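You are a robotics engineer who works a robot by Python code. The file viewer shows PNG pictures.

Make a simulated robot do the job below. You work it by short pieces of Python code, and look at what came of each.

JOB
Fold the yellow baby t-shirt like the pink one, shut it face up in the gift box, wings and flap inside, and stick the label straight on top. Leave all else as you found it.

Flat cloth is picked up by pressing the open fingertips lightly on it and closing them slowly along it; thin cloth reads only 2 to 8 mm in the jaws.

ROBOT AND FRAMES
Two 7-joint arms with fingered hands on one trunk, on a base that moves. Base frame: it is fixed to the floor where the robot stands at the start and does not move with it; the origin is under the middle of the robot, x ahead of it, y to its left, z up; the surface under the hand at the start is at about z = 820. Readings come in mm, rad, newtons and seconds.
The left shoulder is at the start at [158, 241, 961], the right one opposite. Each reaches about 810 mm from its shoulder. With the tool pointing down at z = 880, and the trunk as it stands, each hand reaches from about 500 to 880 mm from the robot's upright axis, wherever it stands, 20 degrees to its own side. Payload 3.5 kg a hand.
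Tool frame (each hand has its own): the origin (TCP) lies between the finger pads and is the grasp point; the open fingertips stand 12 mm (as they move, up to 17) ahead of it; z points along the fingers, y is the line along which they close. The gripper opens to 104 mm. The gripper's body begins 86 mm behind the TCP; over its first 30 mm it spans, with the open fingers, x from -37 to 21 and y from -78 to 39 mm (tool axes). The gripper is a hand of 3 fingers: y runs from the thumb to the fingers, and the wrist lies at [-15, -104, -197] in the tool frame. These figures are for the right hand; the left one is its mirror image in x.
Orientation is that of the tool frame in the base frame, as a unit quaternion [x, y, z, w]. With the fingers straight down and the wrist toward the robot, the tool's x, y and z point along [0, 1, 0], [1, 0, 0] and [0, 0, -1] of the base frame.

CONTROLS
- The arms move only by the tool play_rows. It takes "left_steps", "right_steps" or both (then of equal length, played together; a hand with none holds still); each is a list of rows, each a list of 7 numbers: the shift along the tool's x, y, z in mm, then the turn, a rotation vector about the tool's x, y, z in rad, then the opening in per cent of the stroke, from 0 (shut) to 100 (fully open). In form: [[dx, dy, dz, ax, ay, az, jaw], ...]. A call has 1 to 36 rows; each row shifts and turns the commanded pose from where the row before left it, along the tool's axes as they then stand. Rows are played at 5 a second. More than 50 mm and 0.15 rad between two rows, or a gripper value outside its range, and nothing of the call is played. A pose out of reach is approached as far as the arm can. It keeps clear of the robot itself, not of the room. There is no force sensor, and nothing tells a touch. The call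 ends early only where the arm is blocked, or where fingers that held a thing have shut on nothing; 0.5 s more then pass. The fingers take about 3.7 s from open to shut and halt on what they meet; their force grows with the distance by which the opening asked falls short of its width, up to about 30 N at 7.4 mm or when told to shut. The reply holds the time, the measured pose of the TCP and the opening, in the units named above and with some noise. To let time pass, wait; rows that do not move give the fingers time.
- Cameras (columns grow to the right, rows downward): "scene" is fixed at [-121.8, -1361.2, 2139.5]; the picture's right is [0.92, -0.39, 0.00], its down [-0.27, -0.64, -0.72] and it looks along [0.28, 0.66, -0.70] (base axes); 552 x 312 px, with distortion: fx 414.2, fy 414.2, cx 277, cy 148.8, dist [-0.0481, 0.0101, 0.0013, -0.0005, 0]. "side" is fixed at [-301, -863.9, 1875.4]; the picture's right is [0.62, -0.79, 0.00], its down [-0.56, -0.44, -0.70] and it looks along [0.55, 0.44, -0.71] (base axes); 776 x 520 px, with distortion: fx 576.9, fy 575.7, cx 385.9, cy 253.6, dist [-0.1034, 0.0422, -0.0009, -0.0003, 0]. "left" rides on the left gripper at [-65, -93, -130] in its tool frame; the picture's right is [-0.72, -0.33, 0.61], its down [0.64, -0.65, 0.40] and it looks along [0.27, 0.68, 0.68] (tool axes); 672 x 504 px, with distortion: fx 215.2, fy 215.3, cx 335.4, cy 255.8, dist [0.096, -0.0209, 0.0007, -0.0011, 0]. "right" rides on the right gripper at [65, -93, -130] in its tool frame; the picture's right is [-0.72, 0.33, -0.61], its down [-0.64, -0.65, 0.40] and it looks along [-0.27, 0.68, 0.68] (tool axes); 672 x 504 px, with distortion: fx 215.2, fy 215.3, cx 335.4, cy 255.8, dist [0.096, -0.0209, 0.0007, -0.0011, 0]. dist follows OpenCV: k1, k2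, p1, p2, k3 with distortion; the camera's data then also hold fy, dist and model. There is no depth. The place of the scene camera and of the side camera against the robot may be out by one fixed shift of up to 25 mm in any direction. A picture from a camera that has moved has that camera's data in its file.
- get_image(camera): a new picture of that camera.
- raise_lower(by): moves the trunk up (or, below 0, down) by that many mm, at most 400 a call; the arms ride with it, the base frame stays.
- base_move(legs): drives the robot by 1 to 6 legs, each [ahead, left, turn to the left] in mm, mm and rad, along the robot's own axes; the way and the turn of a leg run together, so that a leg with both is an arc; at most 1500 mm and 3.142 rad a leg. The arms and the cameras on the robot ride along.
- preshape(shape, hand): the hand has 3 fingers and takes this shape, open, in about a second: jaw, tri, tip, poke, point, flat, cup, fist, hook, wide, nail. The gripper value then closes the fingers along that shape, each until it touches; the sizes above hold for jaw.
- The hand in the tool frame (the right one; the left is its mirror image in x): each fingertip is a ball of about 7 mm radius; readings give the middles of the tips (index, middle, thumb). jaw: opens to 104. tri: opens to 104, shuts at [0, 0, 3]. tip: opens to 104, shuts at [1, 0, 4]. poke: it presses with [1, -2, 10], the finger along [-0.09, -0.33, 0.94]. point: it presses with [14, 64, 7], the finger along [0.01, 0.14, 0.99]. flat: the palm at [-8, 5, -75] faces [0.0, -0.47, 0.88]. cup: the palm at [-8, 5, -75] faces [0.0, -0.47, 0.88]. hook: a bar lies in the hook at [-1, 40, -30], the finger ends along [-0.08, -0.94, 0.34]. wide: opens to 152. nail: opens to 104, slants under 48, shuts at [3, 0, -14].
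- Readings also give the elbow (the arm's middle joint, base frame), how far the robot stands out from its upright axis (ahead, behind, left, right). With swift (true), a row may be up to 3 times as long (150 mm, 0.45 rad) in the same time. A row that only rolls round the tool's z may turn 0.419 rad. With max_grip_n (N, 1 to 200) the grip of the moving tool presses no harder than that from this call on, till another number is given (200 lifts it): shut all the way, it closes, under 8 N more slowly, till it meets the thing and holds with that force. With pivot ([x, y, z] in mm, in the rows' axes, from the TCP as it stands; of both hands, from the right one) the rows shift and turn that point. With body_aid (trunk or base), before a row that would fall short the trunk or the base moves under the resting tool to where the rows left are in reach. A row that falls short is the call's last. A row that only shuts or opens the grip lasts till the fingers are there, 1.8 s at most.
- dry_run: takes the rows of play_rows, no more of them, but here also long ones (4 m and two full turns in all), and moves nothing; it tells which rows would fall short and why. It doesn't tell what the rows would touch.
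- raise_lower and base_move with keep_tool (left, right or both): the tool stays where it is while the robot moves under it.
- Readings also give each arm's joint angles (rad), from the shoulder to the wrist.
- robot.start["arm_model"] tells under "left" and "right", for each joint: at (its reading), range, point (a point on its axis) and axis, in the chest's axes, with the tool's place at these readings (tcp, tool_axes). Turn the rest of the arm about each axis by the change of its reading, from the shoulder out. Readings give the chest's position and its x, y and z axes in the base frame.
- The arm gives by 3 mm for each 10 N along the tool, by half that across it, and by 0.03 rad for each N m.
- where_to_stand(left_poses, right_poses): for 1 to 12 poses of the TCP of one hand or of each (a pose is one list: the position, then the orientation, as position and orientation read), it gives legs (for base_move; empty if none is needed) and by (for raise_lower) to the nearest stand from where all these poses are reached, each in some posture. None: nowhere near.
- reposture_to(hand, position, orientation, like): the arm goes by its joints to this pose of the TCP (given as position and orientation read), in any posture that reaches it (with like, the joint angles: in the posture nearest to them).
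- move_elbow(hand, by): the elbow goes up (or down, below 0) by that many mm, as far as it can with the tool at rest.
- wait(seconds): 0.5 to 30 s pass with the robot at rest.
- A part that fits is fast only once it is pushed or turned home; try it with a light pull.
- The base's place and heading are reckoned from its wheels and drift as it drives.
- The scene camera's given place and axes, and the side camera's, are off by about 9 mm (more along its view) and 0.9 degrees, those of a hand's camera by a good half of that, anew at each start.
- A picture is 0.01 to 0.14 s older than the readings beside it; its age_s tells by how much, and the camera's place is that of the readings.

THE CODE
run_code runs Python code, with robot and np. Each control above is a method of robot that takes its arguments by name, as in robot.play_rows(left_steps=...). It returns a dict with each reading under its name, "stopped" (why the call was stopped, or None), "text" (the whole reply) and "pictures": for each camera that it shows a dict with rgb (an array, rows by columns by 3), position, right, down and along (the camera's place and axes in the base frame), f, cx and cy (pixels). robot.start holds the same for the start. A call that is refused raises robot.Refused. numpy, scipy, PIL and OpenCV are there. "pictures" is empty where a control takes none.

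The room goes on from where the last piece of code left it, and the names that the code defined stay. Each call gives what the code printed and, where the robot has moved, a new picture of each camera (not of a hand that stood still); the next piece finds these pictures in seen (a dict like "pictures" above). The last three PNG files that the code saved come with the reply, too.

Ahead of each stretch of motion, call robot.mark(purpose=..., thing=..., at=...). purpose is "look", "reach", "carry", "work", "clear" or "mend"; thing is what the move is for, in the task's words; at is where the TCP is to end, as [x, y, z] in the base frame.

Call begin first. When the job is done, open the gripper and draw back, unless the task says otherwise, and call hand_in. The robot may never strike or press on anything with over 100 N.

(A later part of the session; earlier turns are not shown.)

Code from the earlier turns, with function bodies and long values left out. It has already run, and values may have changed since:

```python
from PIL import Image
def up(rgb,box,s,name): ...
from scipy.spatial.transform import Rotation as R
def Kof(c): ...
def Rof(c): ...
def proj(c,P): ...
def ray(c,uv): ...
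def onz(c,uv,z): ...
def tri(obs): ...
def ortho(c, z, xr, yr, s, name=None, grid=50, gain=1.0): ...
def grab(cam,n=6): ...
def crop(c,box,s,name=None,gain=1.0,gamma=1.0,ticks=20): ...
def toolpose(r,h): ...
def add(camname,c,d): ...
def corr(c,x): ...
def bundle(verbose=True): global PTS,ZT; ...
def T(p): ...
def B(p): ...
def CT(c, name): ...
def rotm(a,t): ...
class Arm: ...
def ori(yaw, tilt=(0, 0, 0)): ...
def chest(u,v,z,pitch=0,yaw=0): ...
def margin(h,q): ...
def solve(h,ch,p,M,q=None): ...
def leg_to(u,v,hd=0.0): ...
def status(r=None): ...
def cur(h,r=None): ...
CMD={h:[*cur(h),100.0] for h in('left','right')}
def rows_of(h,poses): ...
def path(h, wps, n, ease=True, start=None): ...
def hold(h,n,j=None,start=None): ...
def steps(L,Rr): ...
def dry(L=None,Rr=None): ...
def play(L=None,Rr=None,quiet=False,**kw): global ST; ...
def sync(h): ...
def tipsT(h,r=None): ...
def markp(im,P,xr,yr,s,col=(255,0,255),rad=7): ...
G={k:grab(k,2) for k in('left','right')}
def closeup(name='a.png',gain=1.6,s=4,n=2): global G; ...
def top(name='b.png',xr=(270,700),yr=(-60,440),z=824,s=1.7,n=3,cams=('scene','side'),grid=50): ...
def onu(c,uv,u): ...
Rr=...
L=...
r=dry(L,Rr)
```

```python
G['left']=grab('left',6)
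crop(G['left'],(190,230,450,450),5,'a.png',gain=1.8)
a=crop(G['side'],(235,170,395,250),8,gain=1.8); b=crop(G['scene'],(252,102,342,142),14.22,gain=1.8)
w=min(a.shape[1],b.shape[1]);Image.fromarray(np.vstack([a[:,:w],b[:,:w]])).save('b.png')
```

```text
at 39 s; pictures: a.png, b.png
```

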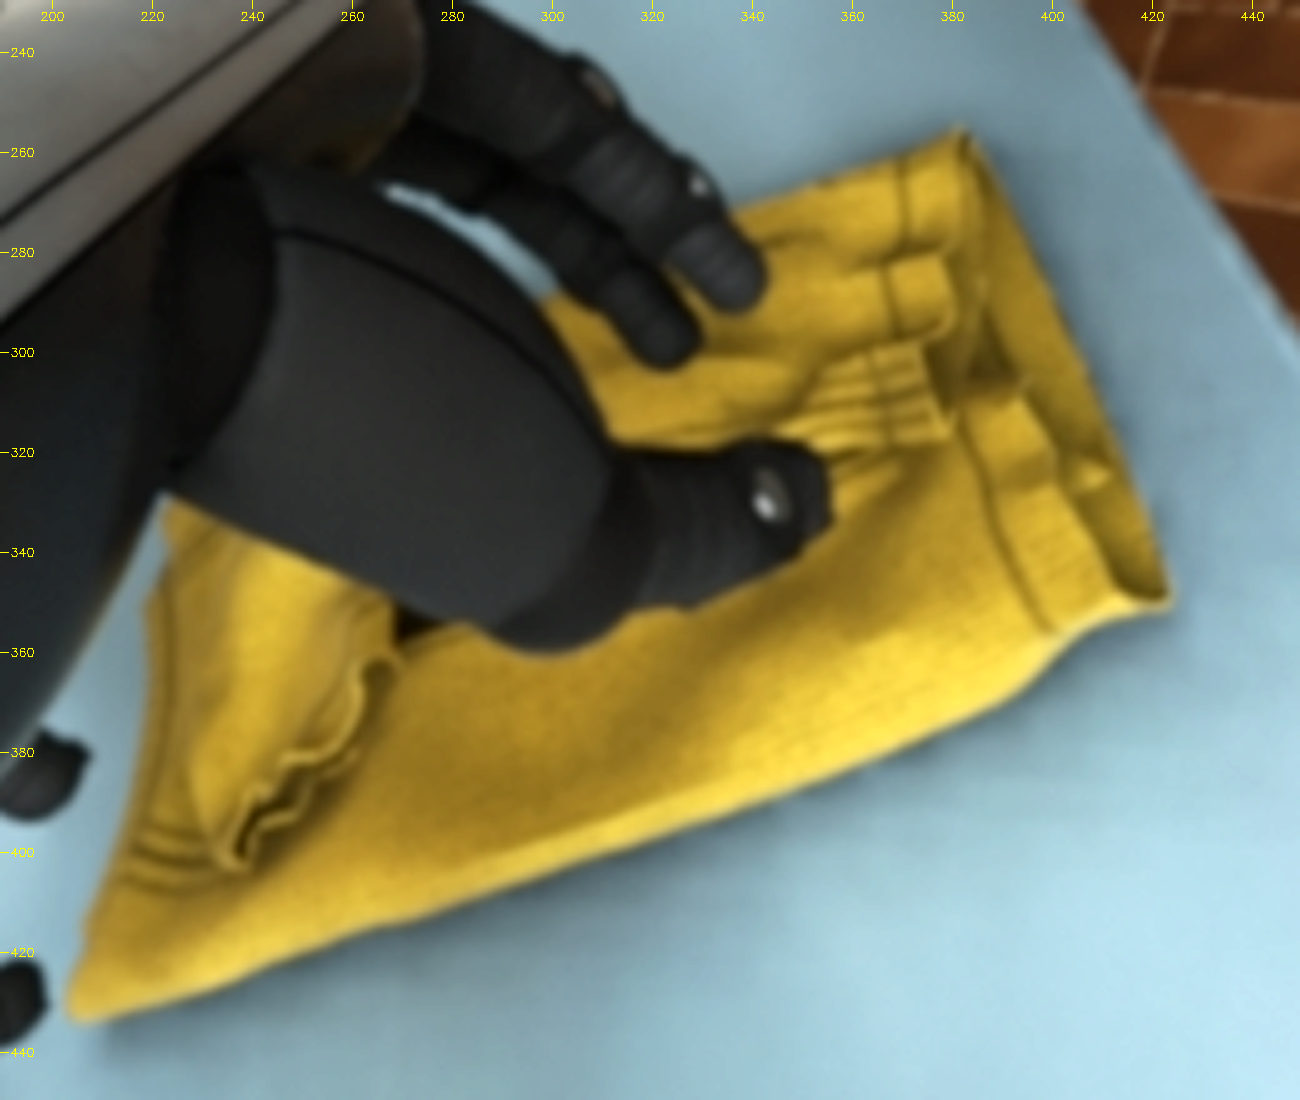

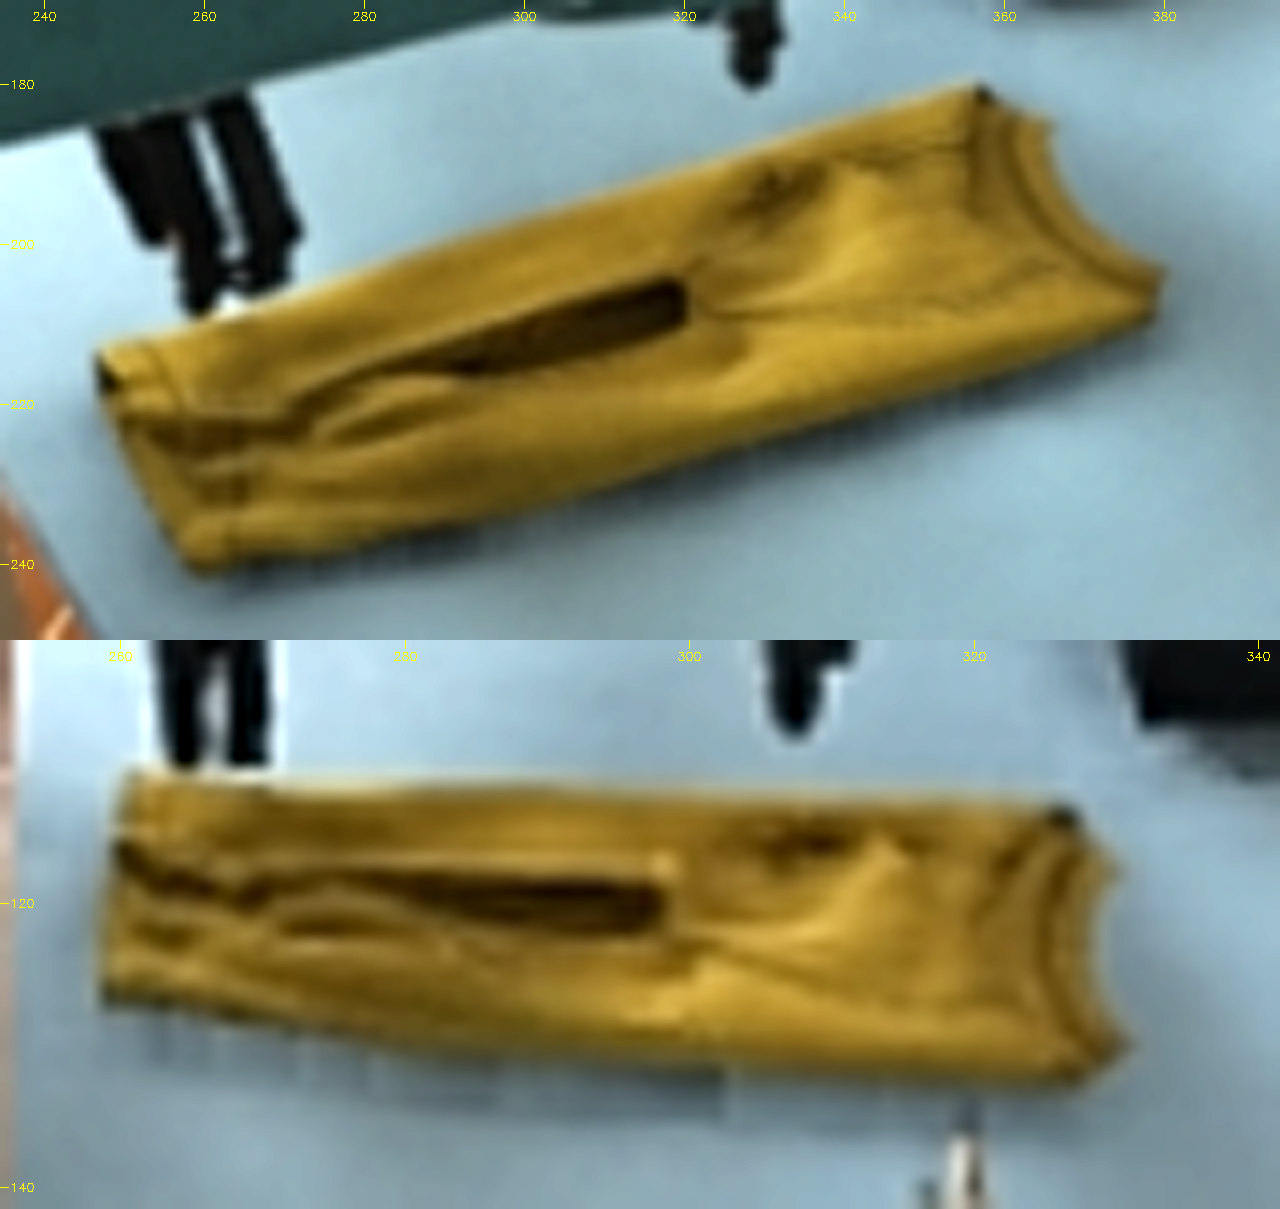

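```python
def ori2(yaw,roll=0,pitch=0):
    # pitch>0: fingers swing forward along tool y (wrist goes back)
    return ori(yaw)@R.from_euler('x',-pitch,degrees=True).as_matrix()@R.from_euler('y',roll,degrees=True).as_matrix()
print(ori2(0,-10,20).round(2))
O=np.array([646.5,182,0]); ea=np.array([0.997,-0.075,0]); eb=np.array([0.075,0.997,0])
def sp(a,b,z): return O+a*ea+b*eb+np.array([0,0,z])
def dry_from(h_wps):
    kw={}
    for h,w in h_wps.items(): kw[h+'_steps']=rows_of(h,w)
    r=robot.dry_run(**kw); print(r['text'][:900]); 
for pit,yw in((0,20),(15,20),(10,35),(20,45)):
    print('--',pit,yw)
    dry_from({'left':[(sp(-120,90,930),ori2(-40,-10),30),(sp(-20,52,832),ori2(-24,-10),30),(sp(-175,52,948),ori2(-4-(20+yw)/2,-10,pit/2),0),(sp(-316,52,860),ori2(-4-yw,-10,pit),0)],
          'right':[(sp(-80,-70,930),ori2(40,10),30),(sp(-20,-52,832),ori2(16,10),30),(sp(-175,-52,948),ori2(-4+(20+yw)/2,10,pit/2),0),(sp(-316,-52,860),ori2(-4+yw,10,pit),0)]})
```

```text
[[ 0.06  0.94  0.34]
 [ 0.98  0.   -0.17]
 [-0.16  0.34 -0.93]]
-- 0 20
every row is in reach
left fingertips at the last pose, as now bent (base frame): [[413.0, 103.0, 857.0], [426.0, 114.0, 854.0], [391.0, 134.0, 857.0]]
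right fingertips at the last pose, as now bent (base frame): [[380.0, 31.0, 858.0], [377.0, 15.0, 855.0], [342.0, 29.0, 857.0]]
-- 15 20
right hand would fall short: row 4 (row 4: the arm would meet the robot's body; short by 13.0 mm and 0.017 rad; the last pose is in reach with the trunk moved by 50.0 mm; with body_aid the robot looks for a place from which the rows are in reach)
left fingertips at the last pose, as now bent (base frame): [[413.0, 103.0, 861.0], [426.0, 114.0, 859.0], [392.0, 133.0, 851.0]]
right fingertips at the last pose, as now bent (base frame): [[380.0, 31.0, 863.0], [378.0, 15.0, 860.0], [343.0, 28.0, 853.0]]
-- 10 35
every row is in reach
left fingertips at the last pose, as now bent (base frame): [[409.0, 101.0, 860.0], [424.0, 109.0, 857.0], [395.0, 137.0, 853.0]]
right fingertips at the last pose, as now bent (base frame): [[378.0, 36.0, 861.0], [381.0, 20.0, 858.0], [342.0, 24.0, 854.0]]
-- 20 45
every row is in reach
left fingertips at the last pose, as now bent (base frame): [[405.0, 101.0, 863.0], [422.0, 105.0, 861.0], [399.0, 137.0, 850.0]]
right fingertips at the last pose, as now bent (base frame): [[376.0, 39.0, 864.0], [382.0, 23.0, 861.0], [344.0, 21.0, 851.0]]
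at 39 s; pictures: scene, side
```

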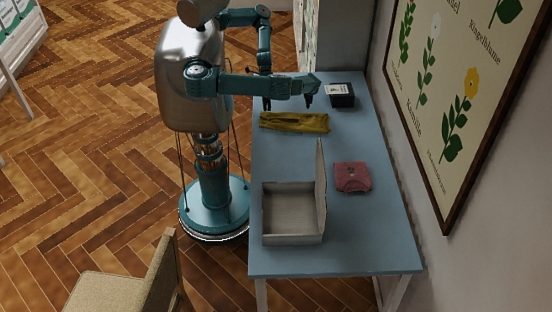

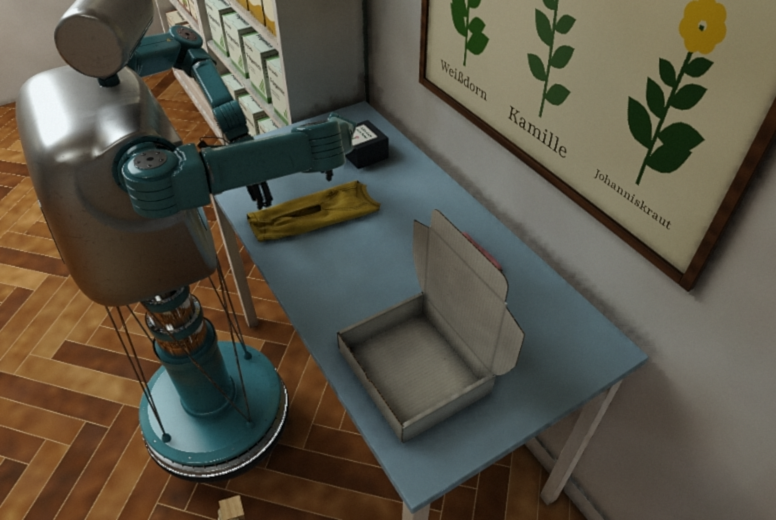

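```python
ML=ori2(-24,-8); MR=ori2(16,8)
L=path('left',[((430,300,915),ori2(-62,-3),38,1),((560,272,905),ori2(-35,-7),38,2.2),(sp(-20,52,858),ML,38,3.3)],15)
Rr=path('right',[((560,160,915),ori2(55,3),38,1),((600,125,900),ori2(28,7),38,2.2),(sp(-20,-52,858),MR,38,3.3)],15)
r=dry(L,Rr)
if 'every row is in reach' in r['text']:
    robot.mark(purpose='reach',thing='shoulders of the yellow t-shirt',at=B(sp(-20,52,832)).round().tolist())
    play(L,Rr); closeup(gain=1.3)
    tp=np.vstack([tipsT('left'),tipsT('right')])
    a=markp(ortho(CT(G['left'],'left'),826,(560,700),(90,290),4,grid=20,gain=1.3),tp,(560,700),(90,290),4)
    b=markp(ortho(CT(G['right'],'right'),826,(560,700),(90,290),4,grid=20,gain=1.3),tp,(560,700),(90,290),4)
    Image.fromarray(np.hstack([a,b])).save('b.png'); print(tp.round(1))
```

```text
left_steps 15 max step 32.9 0.109
right_steps 15 max step 19.8 0.109
every row is in reach
left fingertips at the last pose, as now bent (base frame): [[681.0, -23.0, 855.0], [694.0, -11.0, 852.0], [659.0, 9.0, 855.0]]
right fingertips at the last pose, as now bent (base frame): [[648.0, -95.0, 856.0], [645.0, -111.0, 853.0], [609.0, -98.0, 856.0]]
left err [0.2 0.2 0. ] [ 0.2 -0.1 -0.1]
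right err [ 0.1 -0.7  1.1] [0.1 0.  0.1]
t 42.1 stopped None base [ 35.  180.5] 0.5 chest [  68.  184. 1258.]
  left [630.7 235.5 858. ] y [ 0.91 -0.41 -0.  ] z [-0.06 -0.12 -0.99] w 38.9 tips [[-5.7, 26.6, 4.3], [11.0, 27.2, 4.0], [-0.1, -27.7, 2.8]] q [ 1.31  0.32 -1.69  1.13  1.08 -0.6   0.66] elb [ 361.  494. 1151.]
  right [622.8 130.9 859.1] y [ 0.96  0.28 -0.  ] z [-0.04  0.14 -0.99] w 38.6 tips [[5.9, 27.4, 4.1], [-10.9, 27.4, 3.7], [0.4, -27.1, 3.1]] q [ 1.51  0.31 -2.07  1.27  0.92 -0.52  1.27] elb [ 382. -122. 1199.]
[[652.4 219.  854.5]
 [659.7 233.9 852.5]
 [605.2 246.4 855.2]
 [647.3 144.7 855.9]
 [651.9 128.7 853.9]
 [596.5 124.2 856.1]]
at 42 s; pictures: scene, right, left, side, a.png, b.png
```

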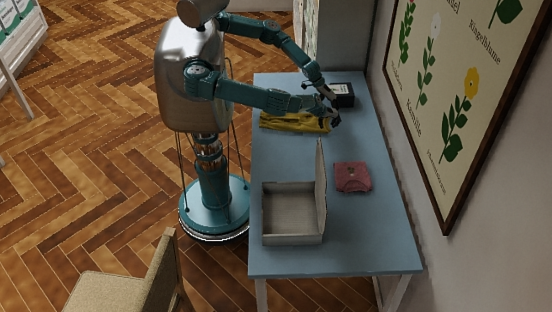

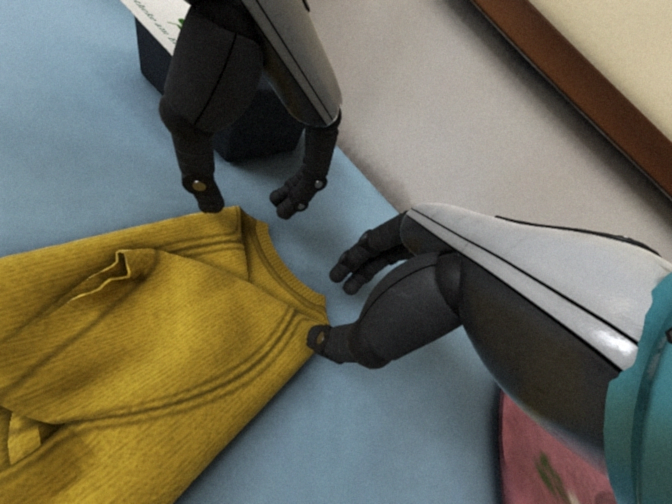

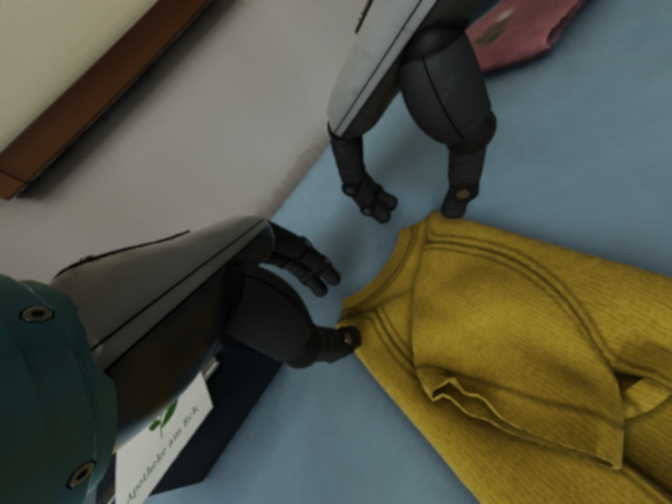

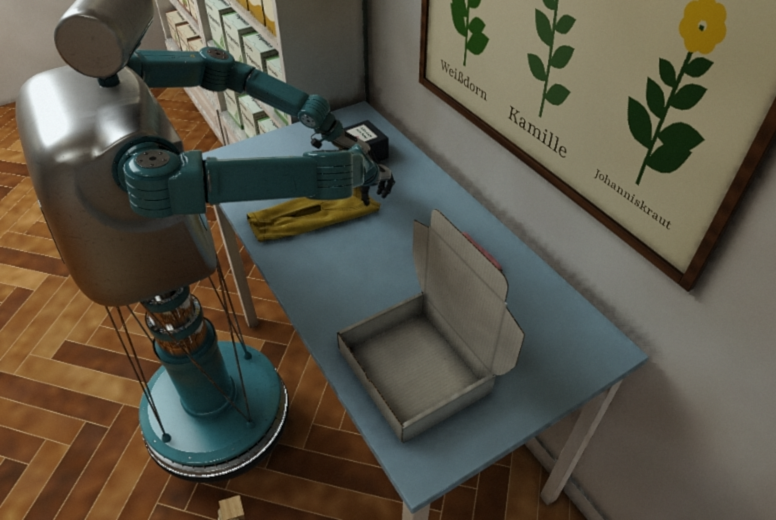

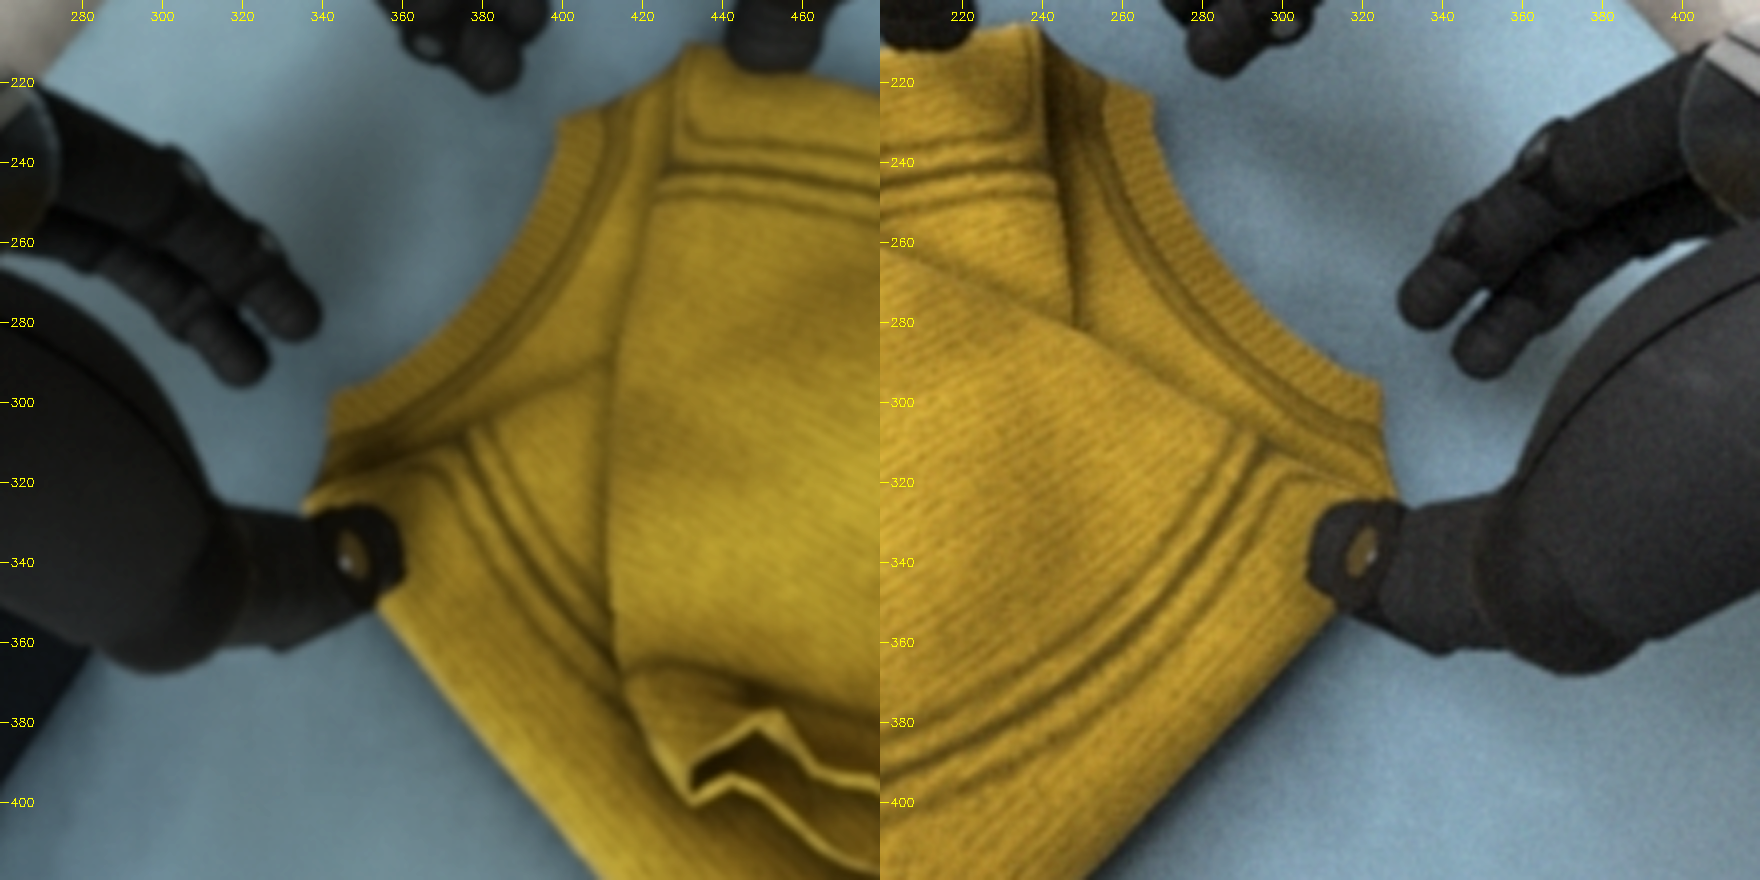

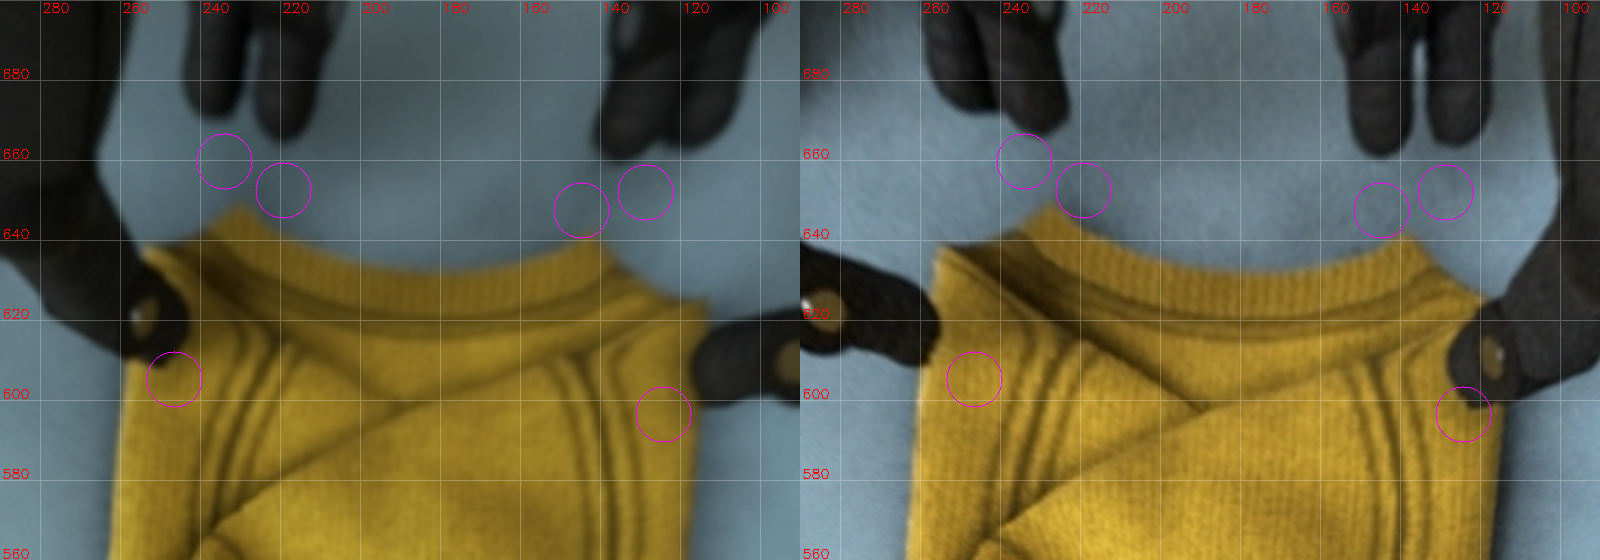

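```python
ML=ori2(-17,-8,-4); MR=ori2(9,8,-4)
pL=sp(-23,54,0); pR=sp(-24,-52,0)
yL=ori(-17)[:,1]; yR=ori(9)[:,1]
def pinch(h,p,y,M,j,z,trav,lift,zl,nd=4,nc=6):
    zz=lambda a:np.array([0,0,a])
    w=[(p+zz(z+8),M,j,nd-2),(p+zz(z),M,j,nd),(p-y*2.5+zz(z),M,j,nd+1),(p-y*(trav-1)+zz(z-1),M,7,nd+nc),(p-y*trav+zz(z-1),M,0,nd+nc+1),(p-y*trav+zz(z-1),M,0,nd+nc+3),(p-y*(trav+lift)+zz(zl),M,0,nd+nc+6)]
    return path(h,w,nd+nc+6,ease=False)
L=pinch('left',pL,yL,ML,38,831.5,18,2,855,nc=7); Rr=pinch('right',pR,yR,MR,38,831,18,2,855,nc=7)
r=dry(L,Rr)
if 'every row is in reach' in r['text']:
    robot.mark(purpose='work',thing='pinch the shoulders of the yellow t-shirt',at=B(L[-1][0]).round().tolist())
    play(L,Rr); closeup(gain=1.3); top()
```

```text
left_steps 17 max step 12.2 0.07
right_steps 17 max step 12.4 0.07
every row is in reach
left fingertips at the last pose, as now bent (base frame): [[673.0, -12.0, 850.0], [683.0, 2.0, 847.0], [634.0, 26.0, 854.0]]
right fingertips at the last pose, as now bent (base frame): [[632.0, -93.0, 851.0], [629.0, -109.0, 848.0], [578.0, -88.0, 855.0]]
left err [-0.1  0.2 -0.4] [ 0.   0.  -0.1]
right err [-0.5  0.3  0.6] [ 0.2 -0.3  0.3]
t 46.0 stopped None base [ 35.  180.6] 0.5 chest [  69.  184. 1258.]
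  left [608.4 243.6 854.6] y [ 0.95 -0.29 -0.07] z [-0.11 -0.11 -0.99] w 4.8 tips [[-4.9, 11.5, 3.8], [10.6, 9.0, 2.9], [0.2, -2.8, -0.1]] q [ 1.31  0.35 -1.7   1.25  0.96 -0.73  0.91] elb [ 359.  505. 1153.]
  right [598.4 129.1 855.6] y [ 0.98  0.16 -0.06] z [-0.09  0.13 -0.99] w 4.1 tips [[6.0, 11.2, 4.4], [-11.3, 7.4, 1.6], [2.3, -2.7, 0.5]] q [ 1.52  0.33 -2.05  1.37  0.88 -0.67  1.43] elb [ 380. -127. 1200.]
at 47 s; pictures: scene, right, left, side, a.png, b.png
```

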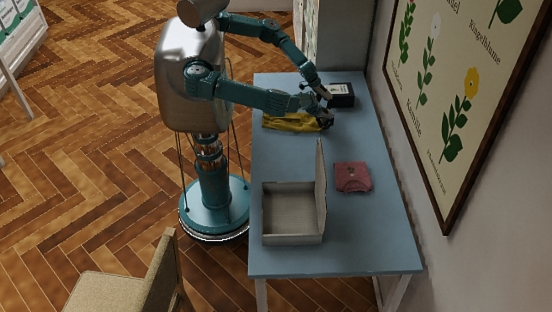

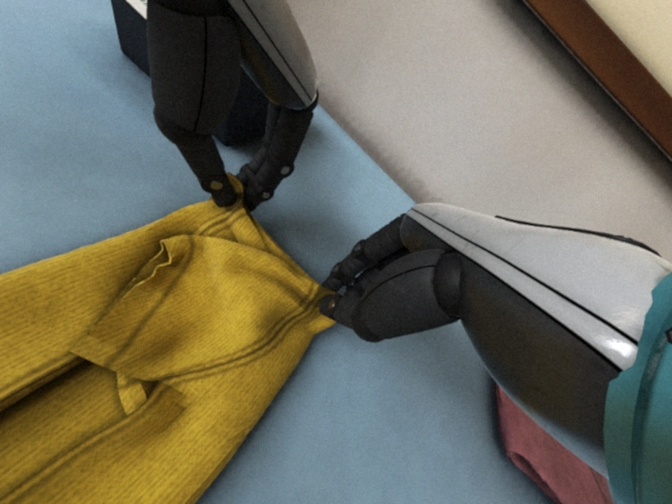

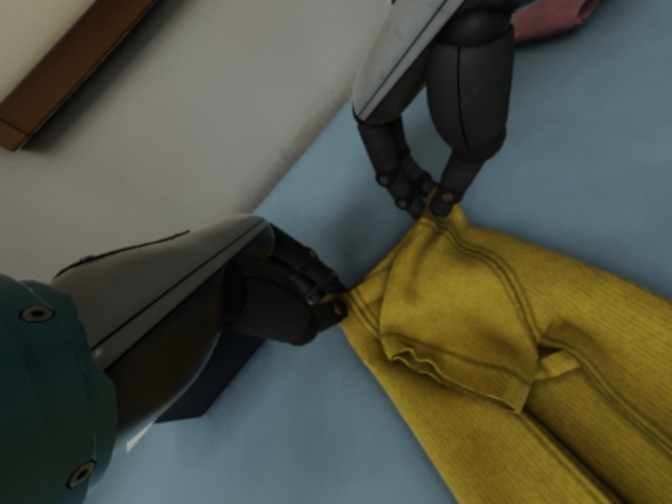

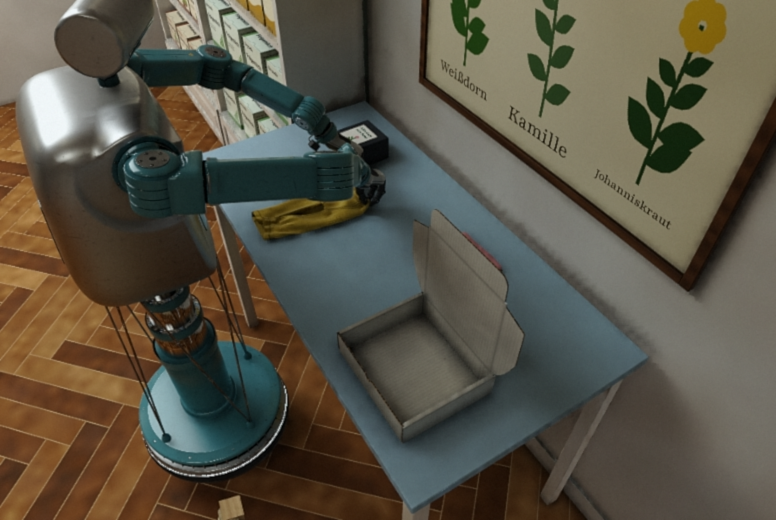

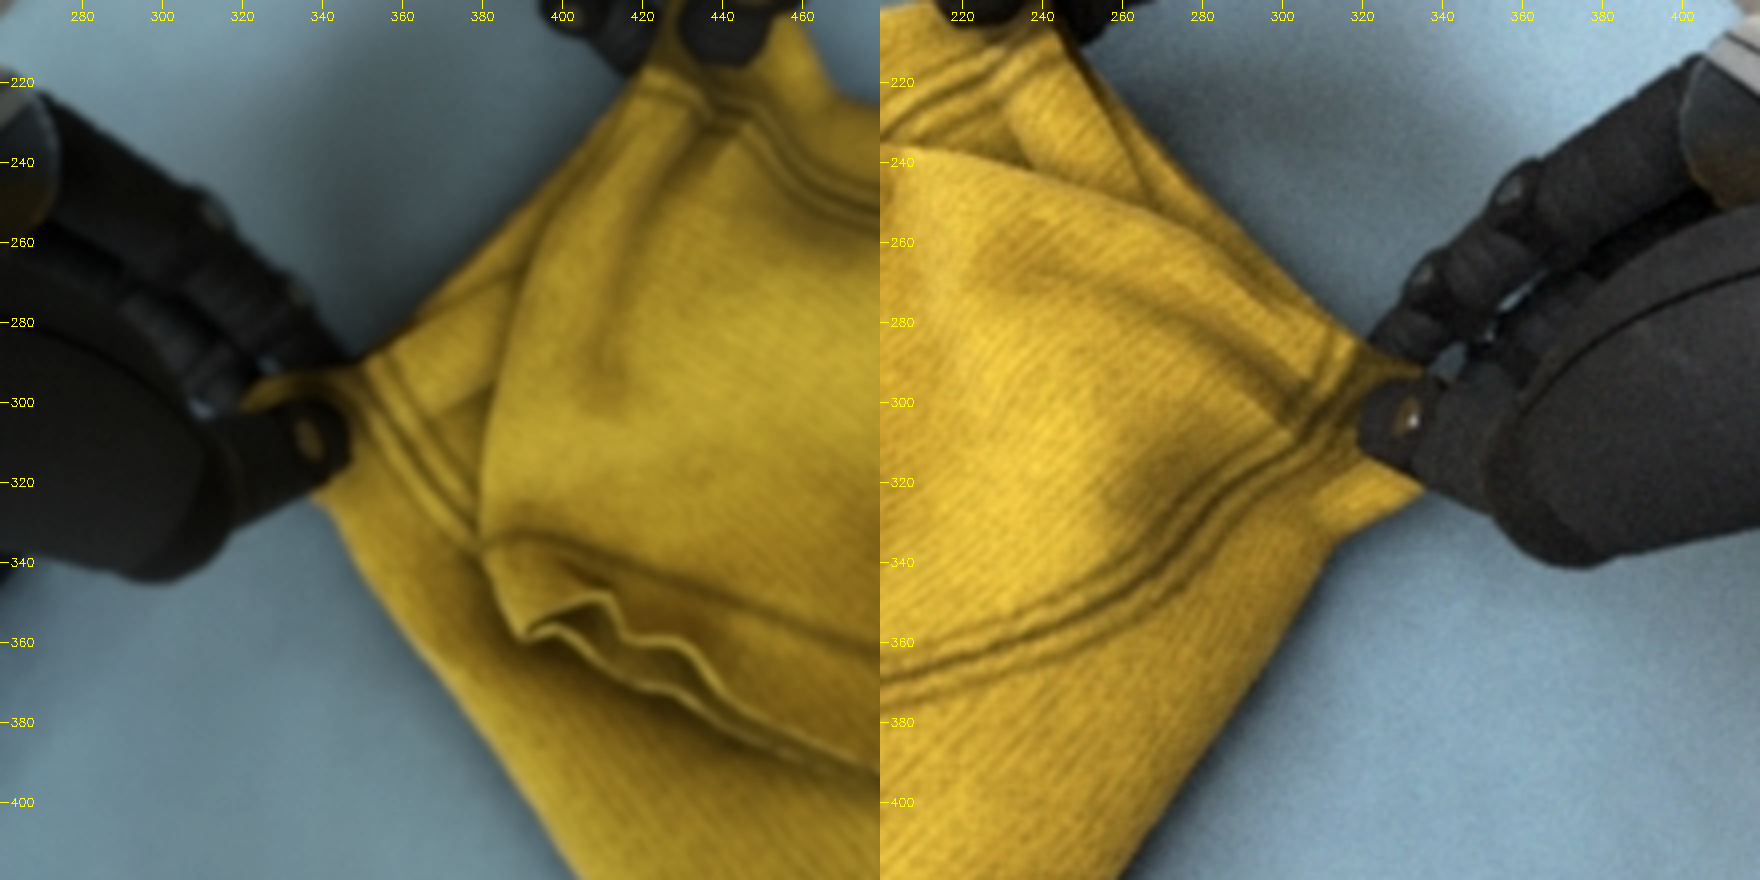

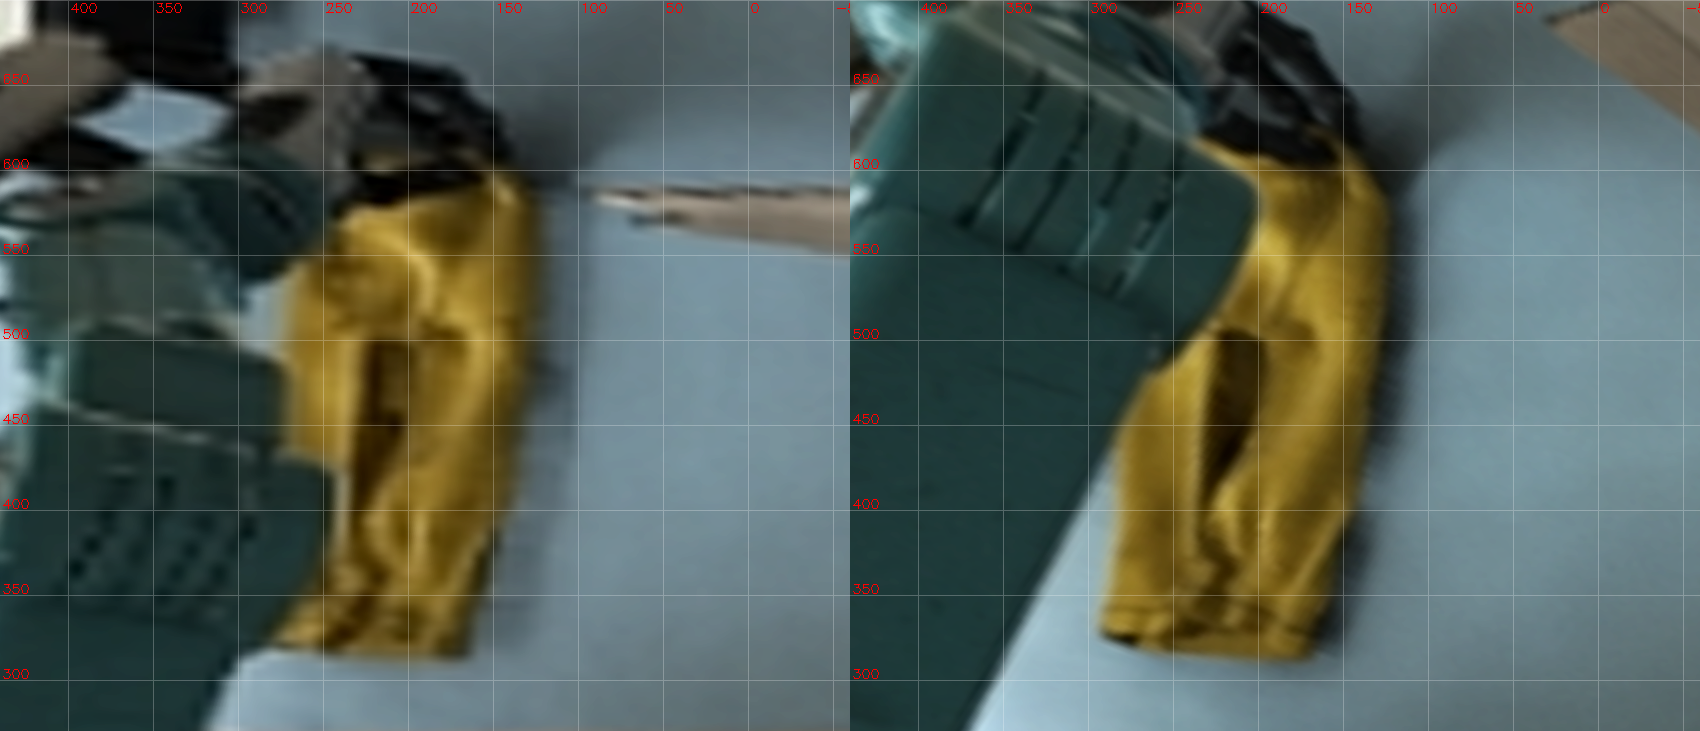

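```python
bL=(CMD['left'][0]-O)@eb; bR=(CMD['right'][0]-O)@eb; aL=(CMD['left'][0]-O)@ea; aR=(CMD['right'][0]-O)@ea; print(aL,aR,bL,bR)
def both(wps,n,ease=True):
    L=path('left',[(sp(a,bL+db,z),ori2(-4-yw,-8,pit),j,t) for a,db,z,yw,pit,j,t in wps],n,ease)
    Rr=path('right',[(sp(a,bR+db,z),ori2(-4+yw,8,pit),j,t) for a,db,z,yw,pit,j,t in wps],n,ease)
    return L,Rr
L,Rr=both([(-55,0,900,14,-2,0,1),(-90,0,942,15,0,0,2),(-145,0,962,17,3,0,3)],11)
r=dry(L,Rr)
if 'every row is in reach' in r['text']:
    robot.mark(purpose='work',thing='fold the yellow t-shirt across',at=B(sp(-285,57,862)).round().tolist())
    play(L,Rr); top()
```

```text
-42.498856390987164 -43.451069813906706 58.3756706582268 -56.581803743794886
left_steps 11 max step 19.8 0.02
right_steps 11 max step 19.9 0.02
every row is in reach
left fingertips at the last pose, as now bent (base frame): [[565.0, 42.0, 959.0], [575.0, 56.0, 957.0], [559.0, 56.0, 960.0]]
right fingertips at the last pose, as now bent (base frame): [[525.0, -45.0, 959.0], [519.0, -62.0, 958.0], [510.0, -48.0, 962.0]]
left err [ 0.2 -0.6 -0.4] [-0.1 -0.2  0.1]
right err [-0.5 -0.7  0.4] [ 0.3  0.1 -0. ]
t 49.5 stopped None base [ 35.1 180.5] 0.5 chest [  68.  184. 1259.]
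  left [506.5 250.4 961.6] y [ 0.93 -0.36  0.06] z [ 0.   -0.15 -0.99] w 2.6 tips [[-7.0, 9.9, 5.0], [11.4, 8.0, 4.2], [-1.0, -3.9, 2.2]] q [ 1.41  0.68 -1.66  2.02  0.69 -1.    1.25] elb [ 328.  594. 1193.]
  right [497.2 135.8 962.4] y [0.97 0.22 0.05] z [ 0.02  0.15 -0.99] w 2.4 tips [[6.6, 11.8, 4.5], [-11.6, 7.9, 2.6], [1.3, -2.9, 0.9]] q [ 1.7   0.55 -2.    2.07  0.62 -1.02  1.74] elb [ 363. -189. 1256.]
at 50 s; pictures: scene, right, left, side, b.png
```

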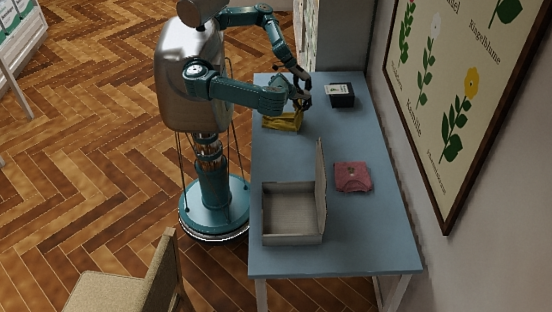

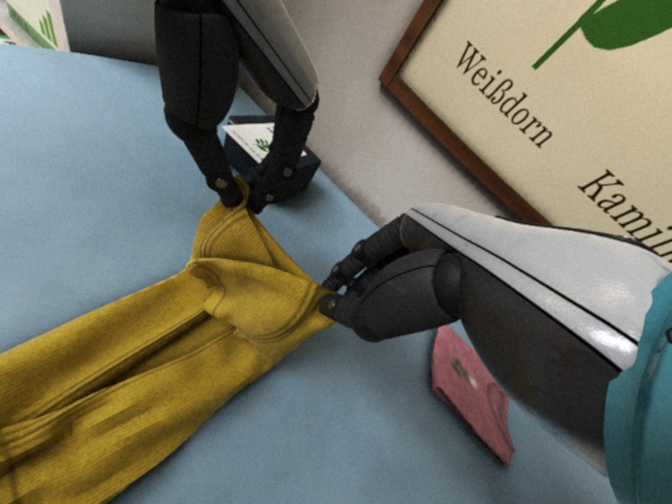

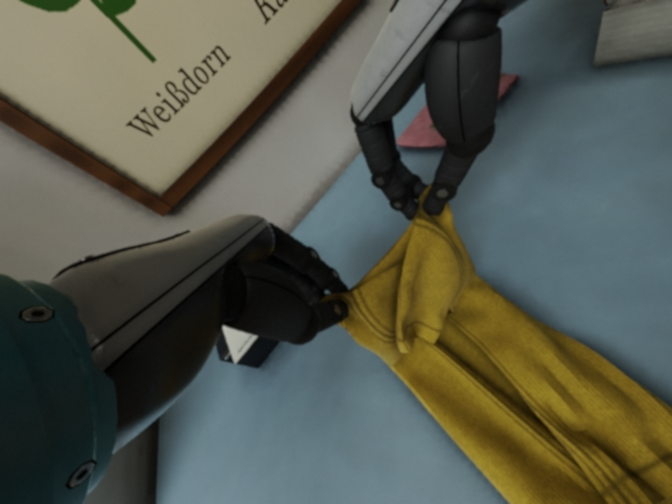

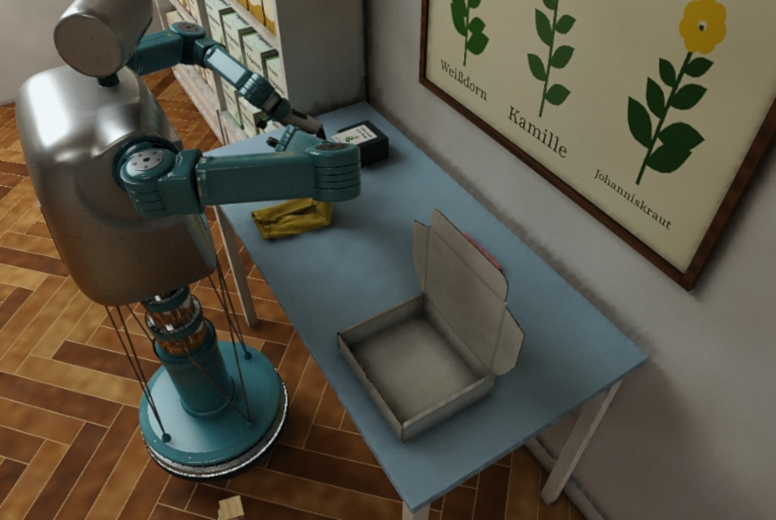

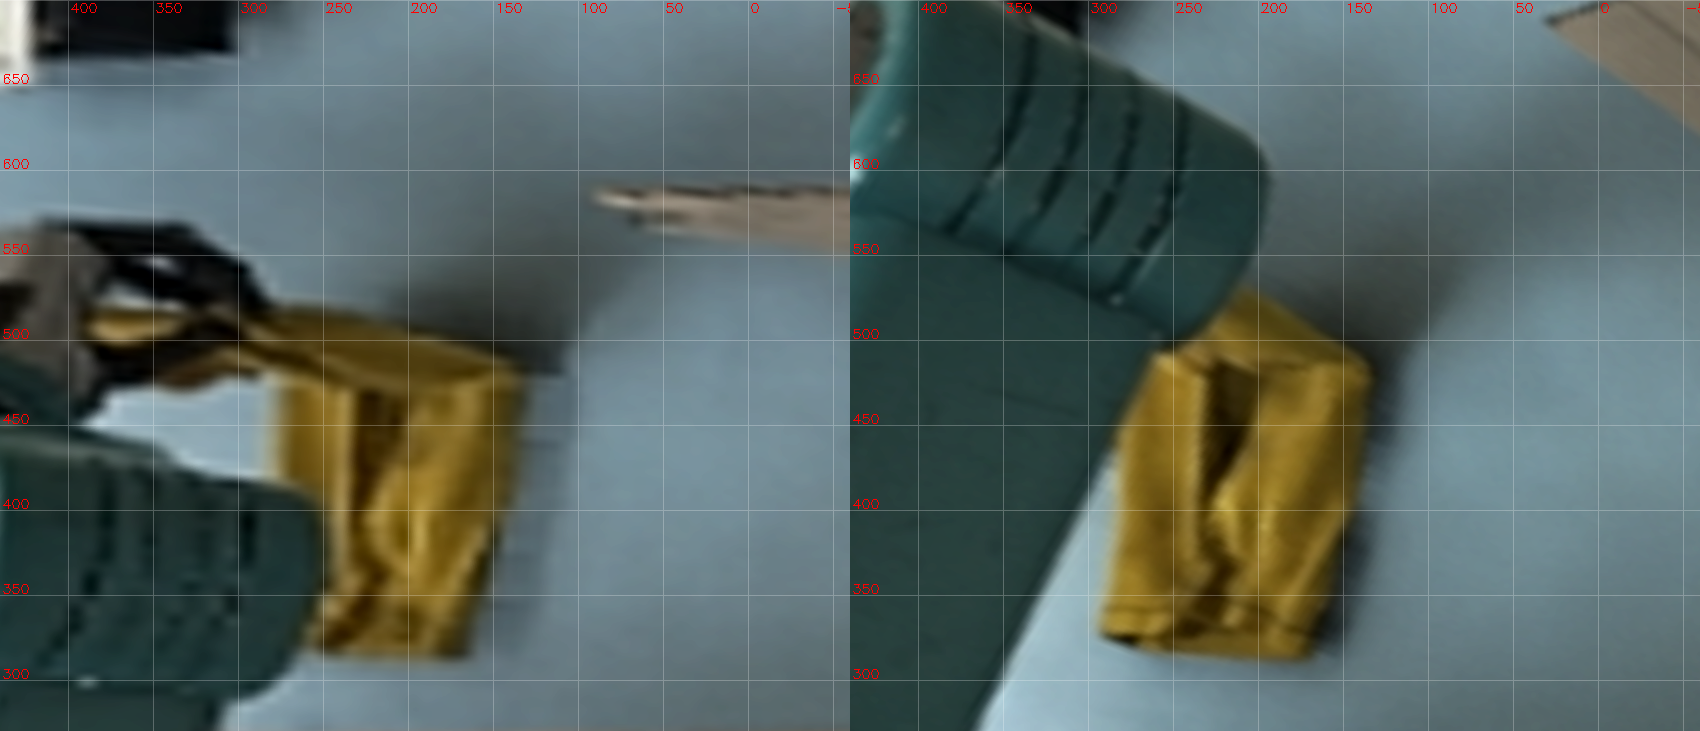

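```python
L,Rr=both([(-200,1,953,19,7,0,1),(-255,2,922,22,11,0,2),(-290,3,886,25,14,0,3),(-303,3,864,26,15,0,3.7)],13)
r=dry(L,Rr)
if 'every row is in reach' in r['text']:
    play(L,Rr); closeup(gain=1.3); top(xr=(260,560),yr=(80,340),s=3,z=840);top('c.png',xr=(260,560),yr=(80,340),s=3,z=840,cams=('left','right'))
```

```text
left_steps 13 max step 23.5 0.031
right_steps 13 max step 23.5 0.031
every row is in reach
left fingertips at the last pose, as now bent (base frame): [[422.0, 110.0, 862.0], [435.0, 124.0, 860.0], [418.0, 126.0, 861.0]]
right fingertips at the last pose, as now bent (base frame): [[383.0, 27.0, 863.0], [379.0, 8.0, 862.0], [369.0, 22.0, 863.0]]
left err [-0.2 -0.3 -0.6] [ 0.   0.1 -0. ]
right err [-0.5 -0.   0.3] [-0.1 -0.2 -0.1]
t 52.8 stopped None base [ 35.  180.5] 0.5 chest [  68.  184. 1258.]
  left [348.8 265.6 863.4] y [ 0.84 -0.48  0.26] z [ 0.15 -0.25 -0.96] w 2.6 tips [[-7.0, 9.9, 5.0], [11.4, 8.0, 4.2], [-1.0, -3.9, 2.2]] q [ 0.9   0.9  -1.82  2.33 -0.29 -0.94  1.51] elb [ 230.  645. 1106.]
  right [339.9 151.3 864.3] y [0.9  0.36 0.26] z [ 0.19  0.22 -0.96] w 2.4 tips [[6.6, 11.8, 4.5], [-11.6, 7.9, 2.6], [1.3, -2.9, 0.9]] q [ 1.19  0.52 -2.21  2.32 -0.28 -1.41  1.94] elb [ 329. -181. 1117.]
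at 53 s; pictures: scene, right, left, side, a.png, b.png, c.png
```

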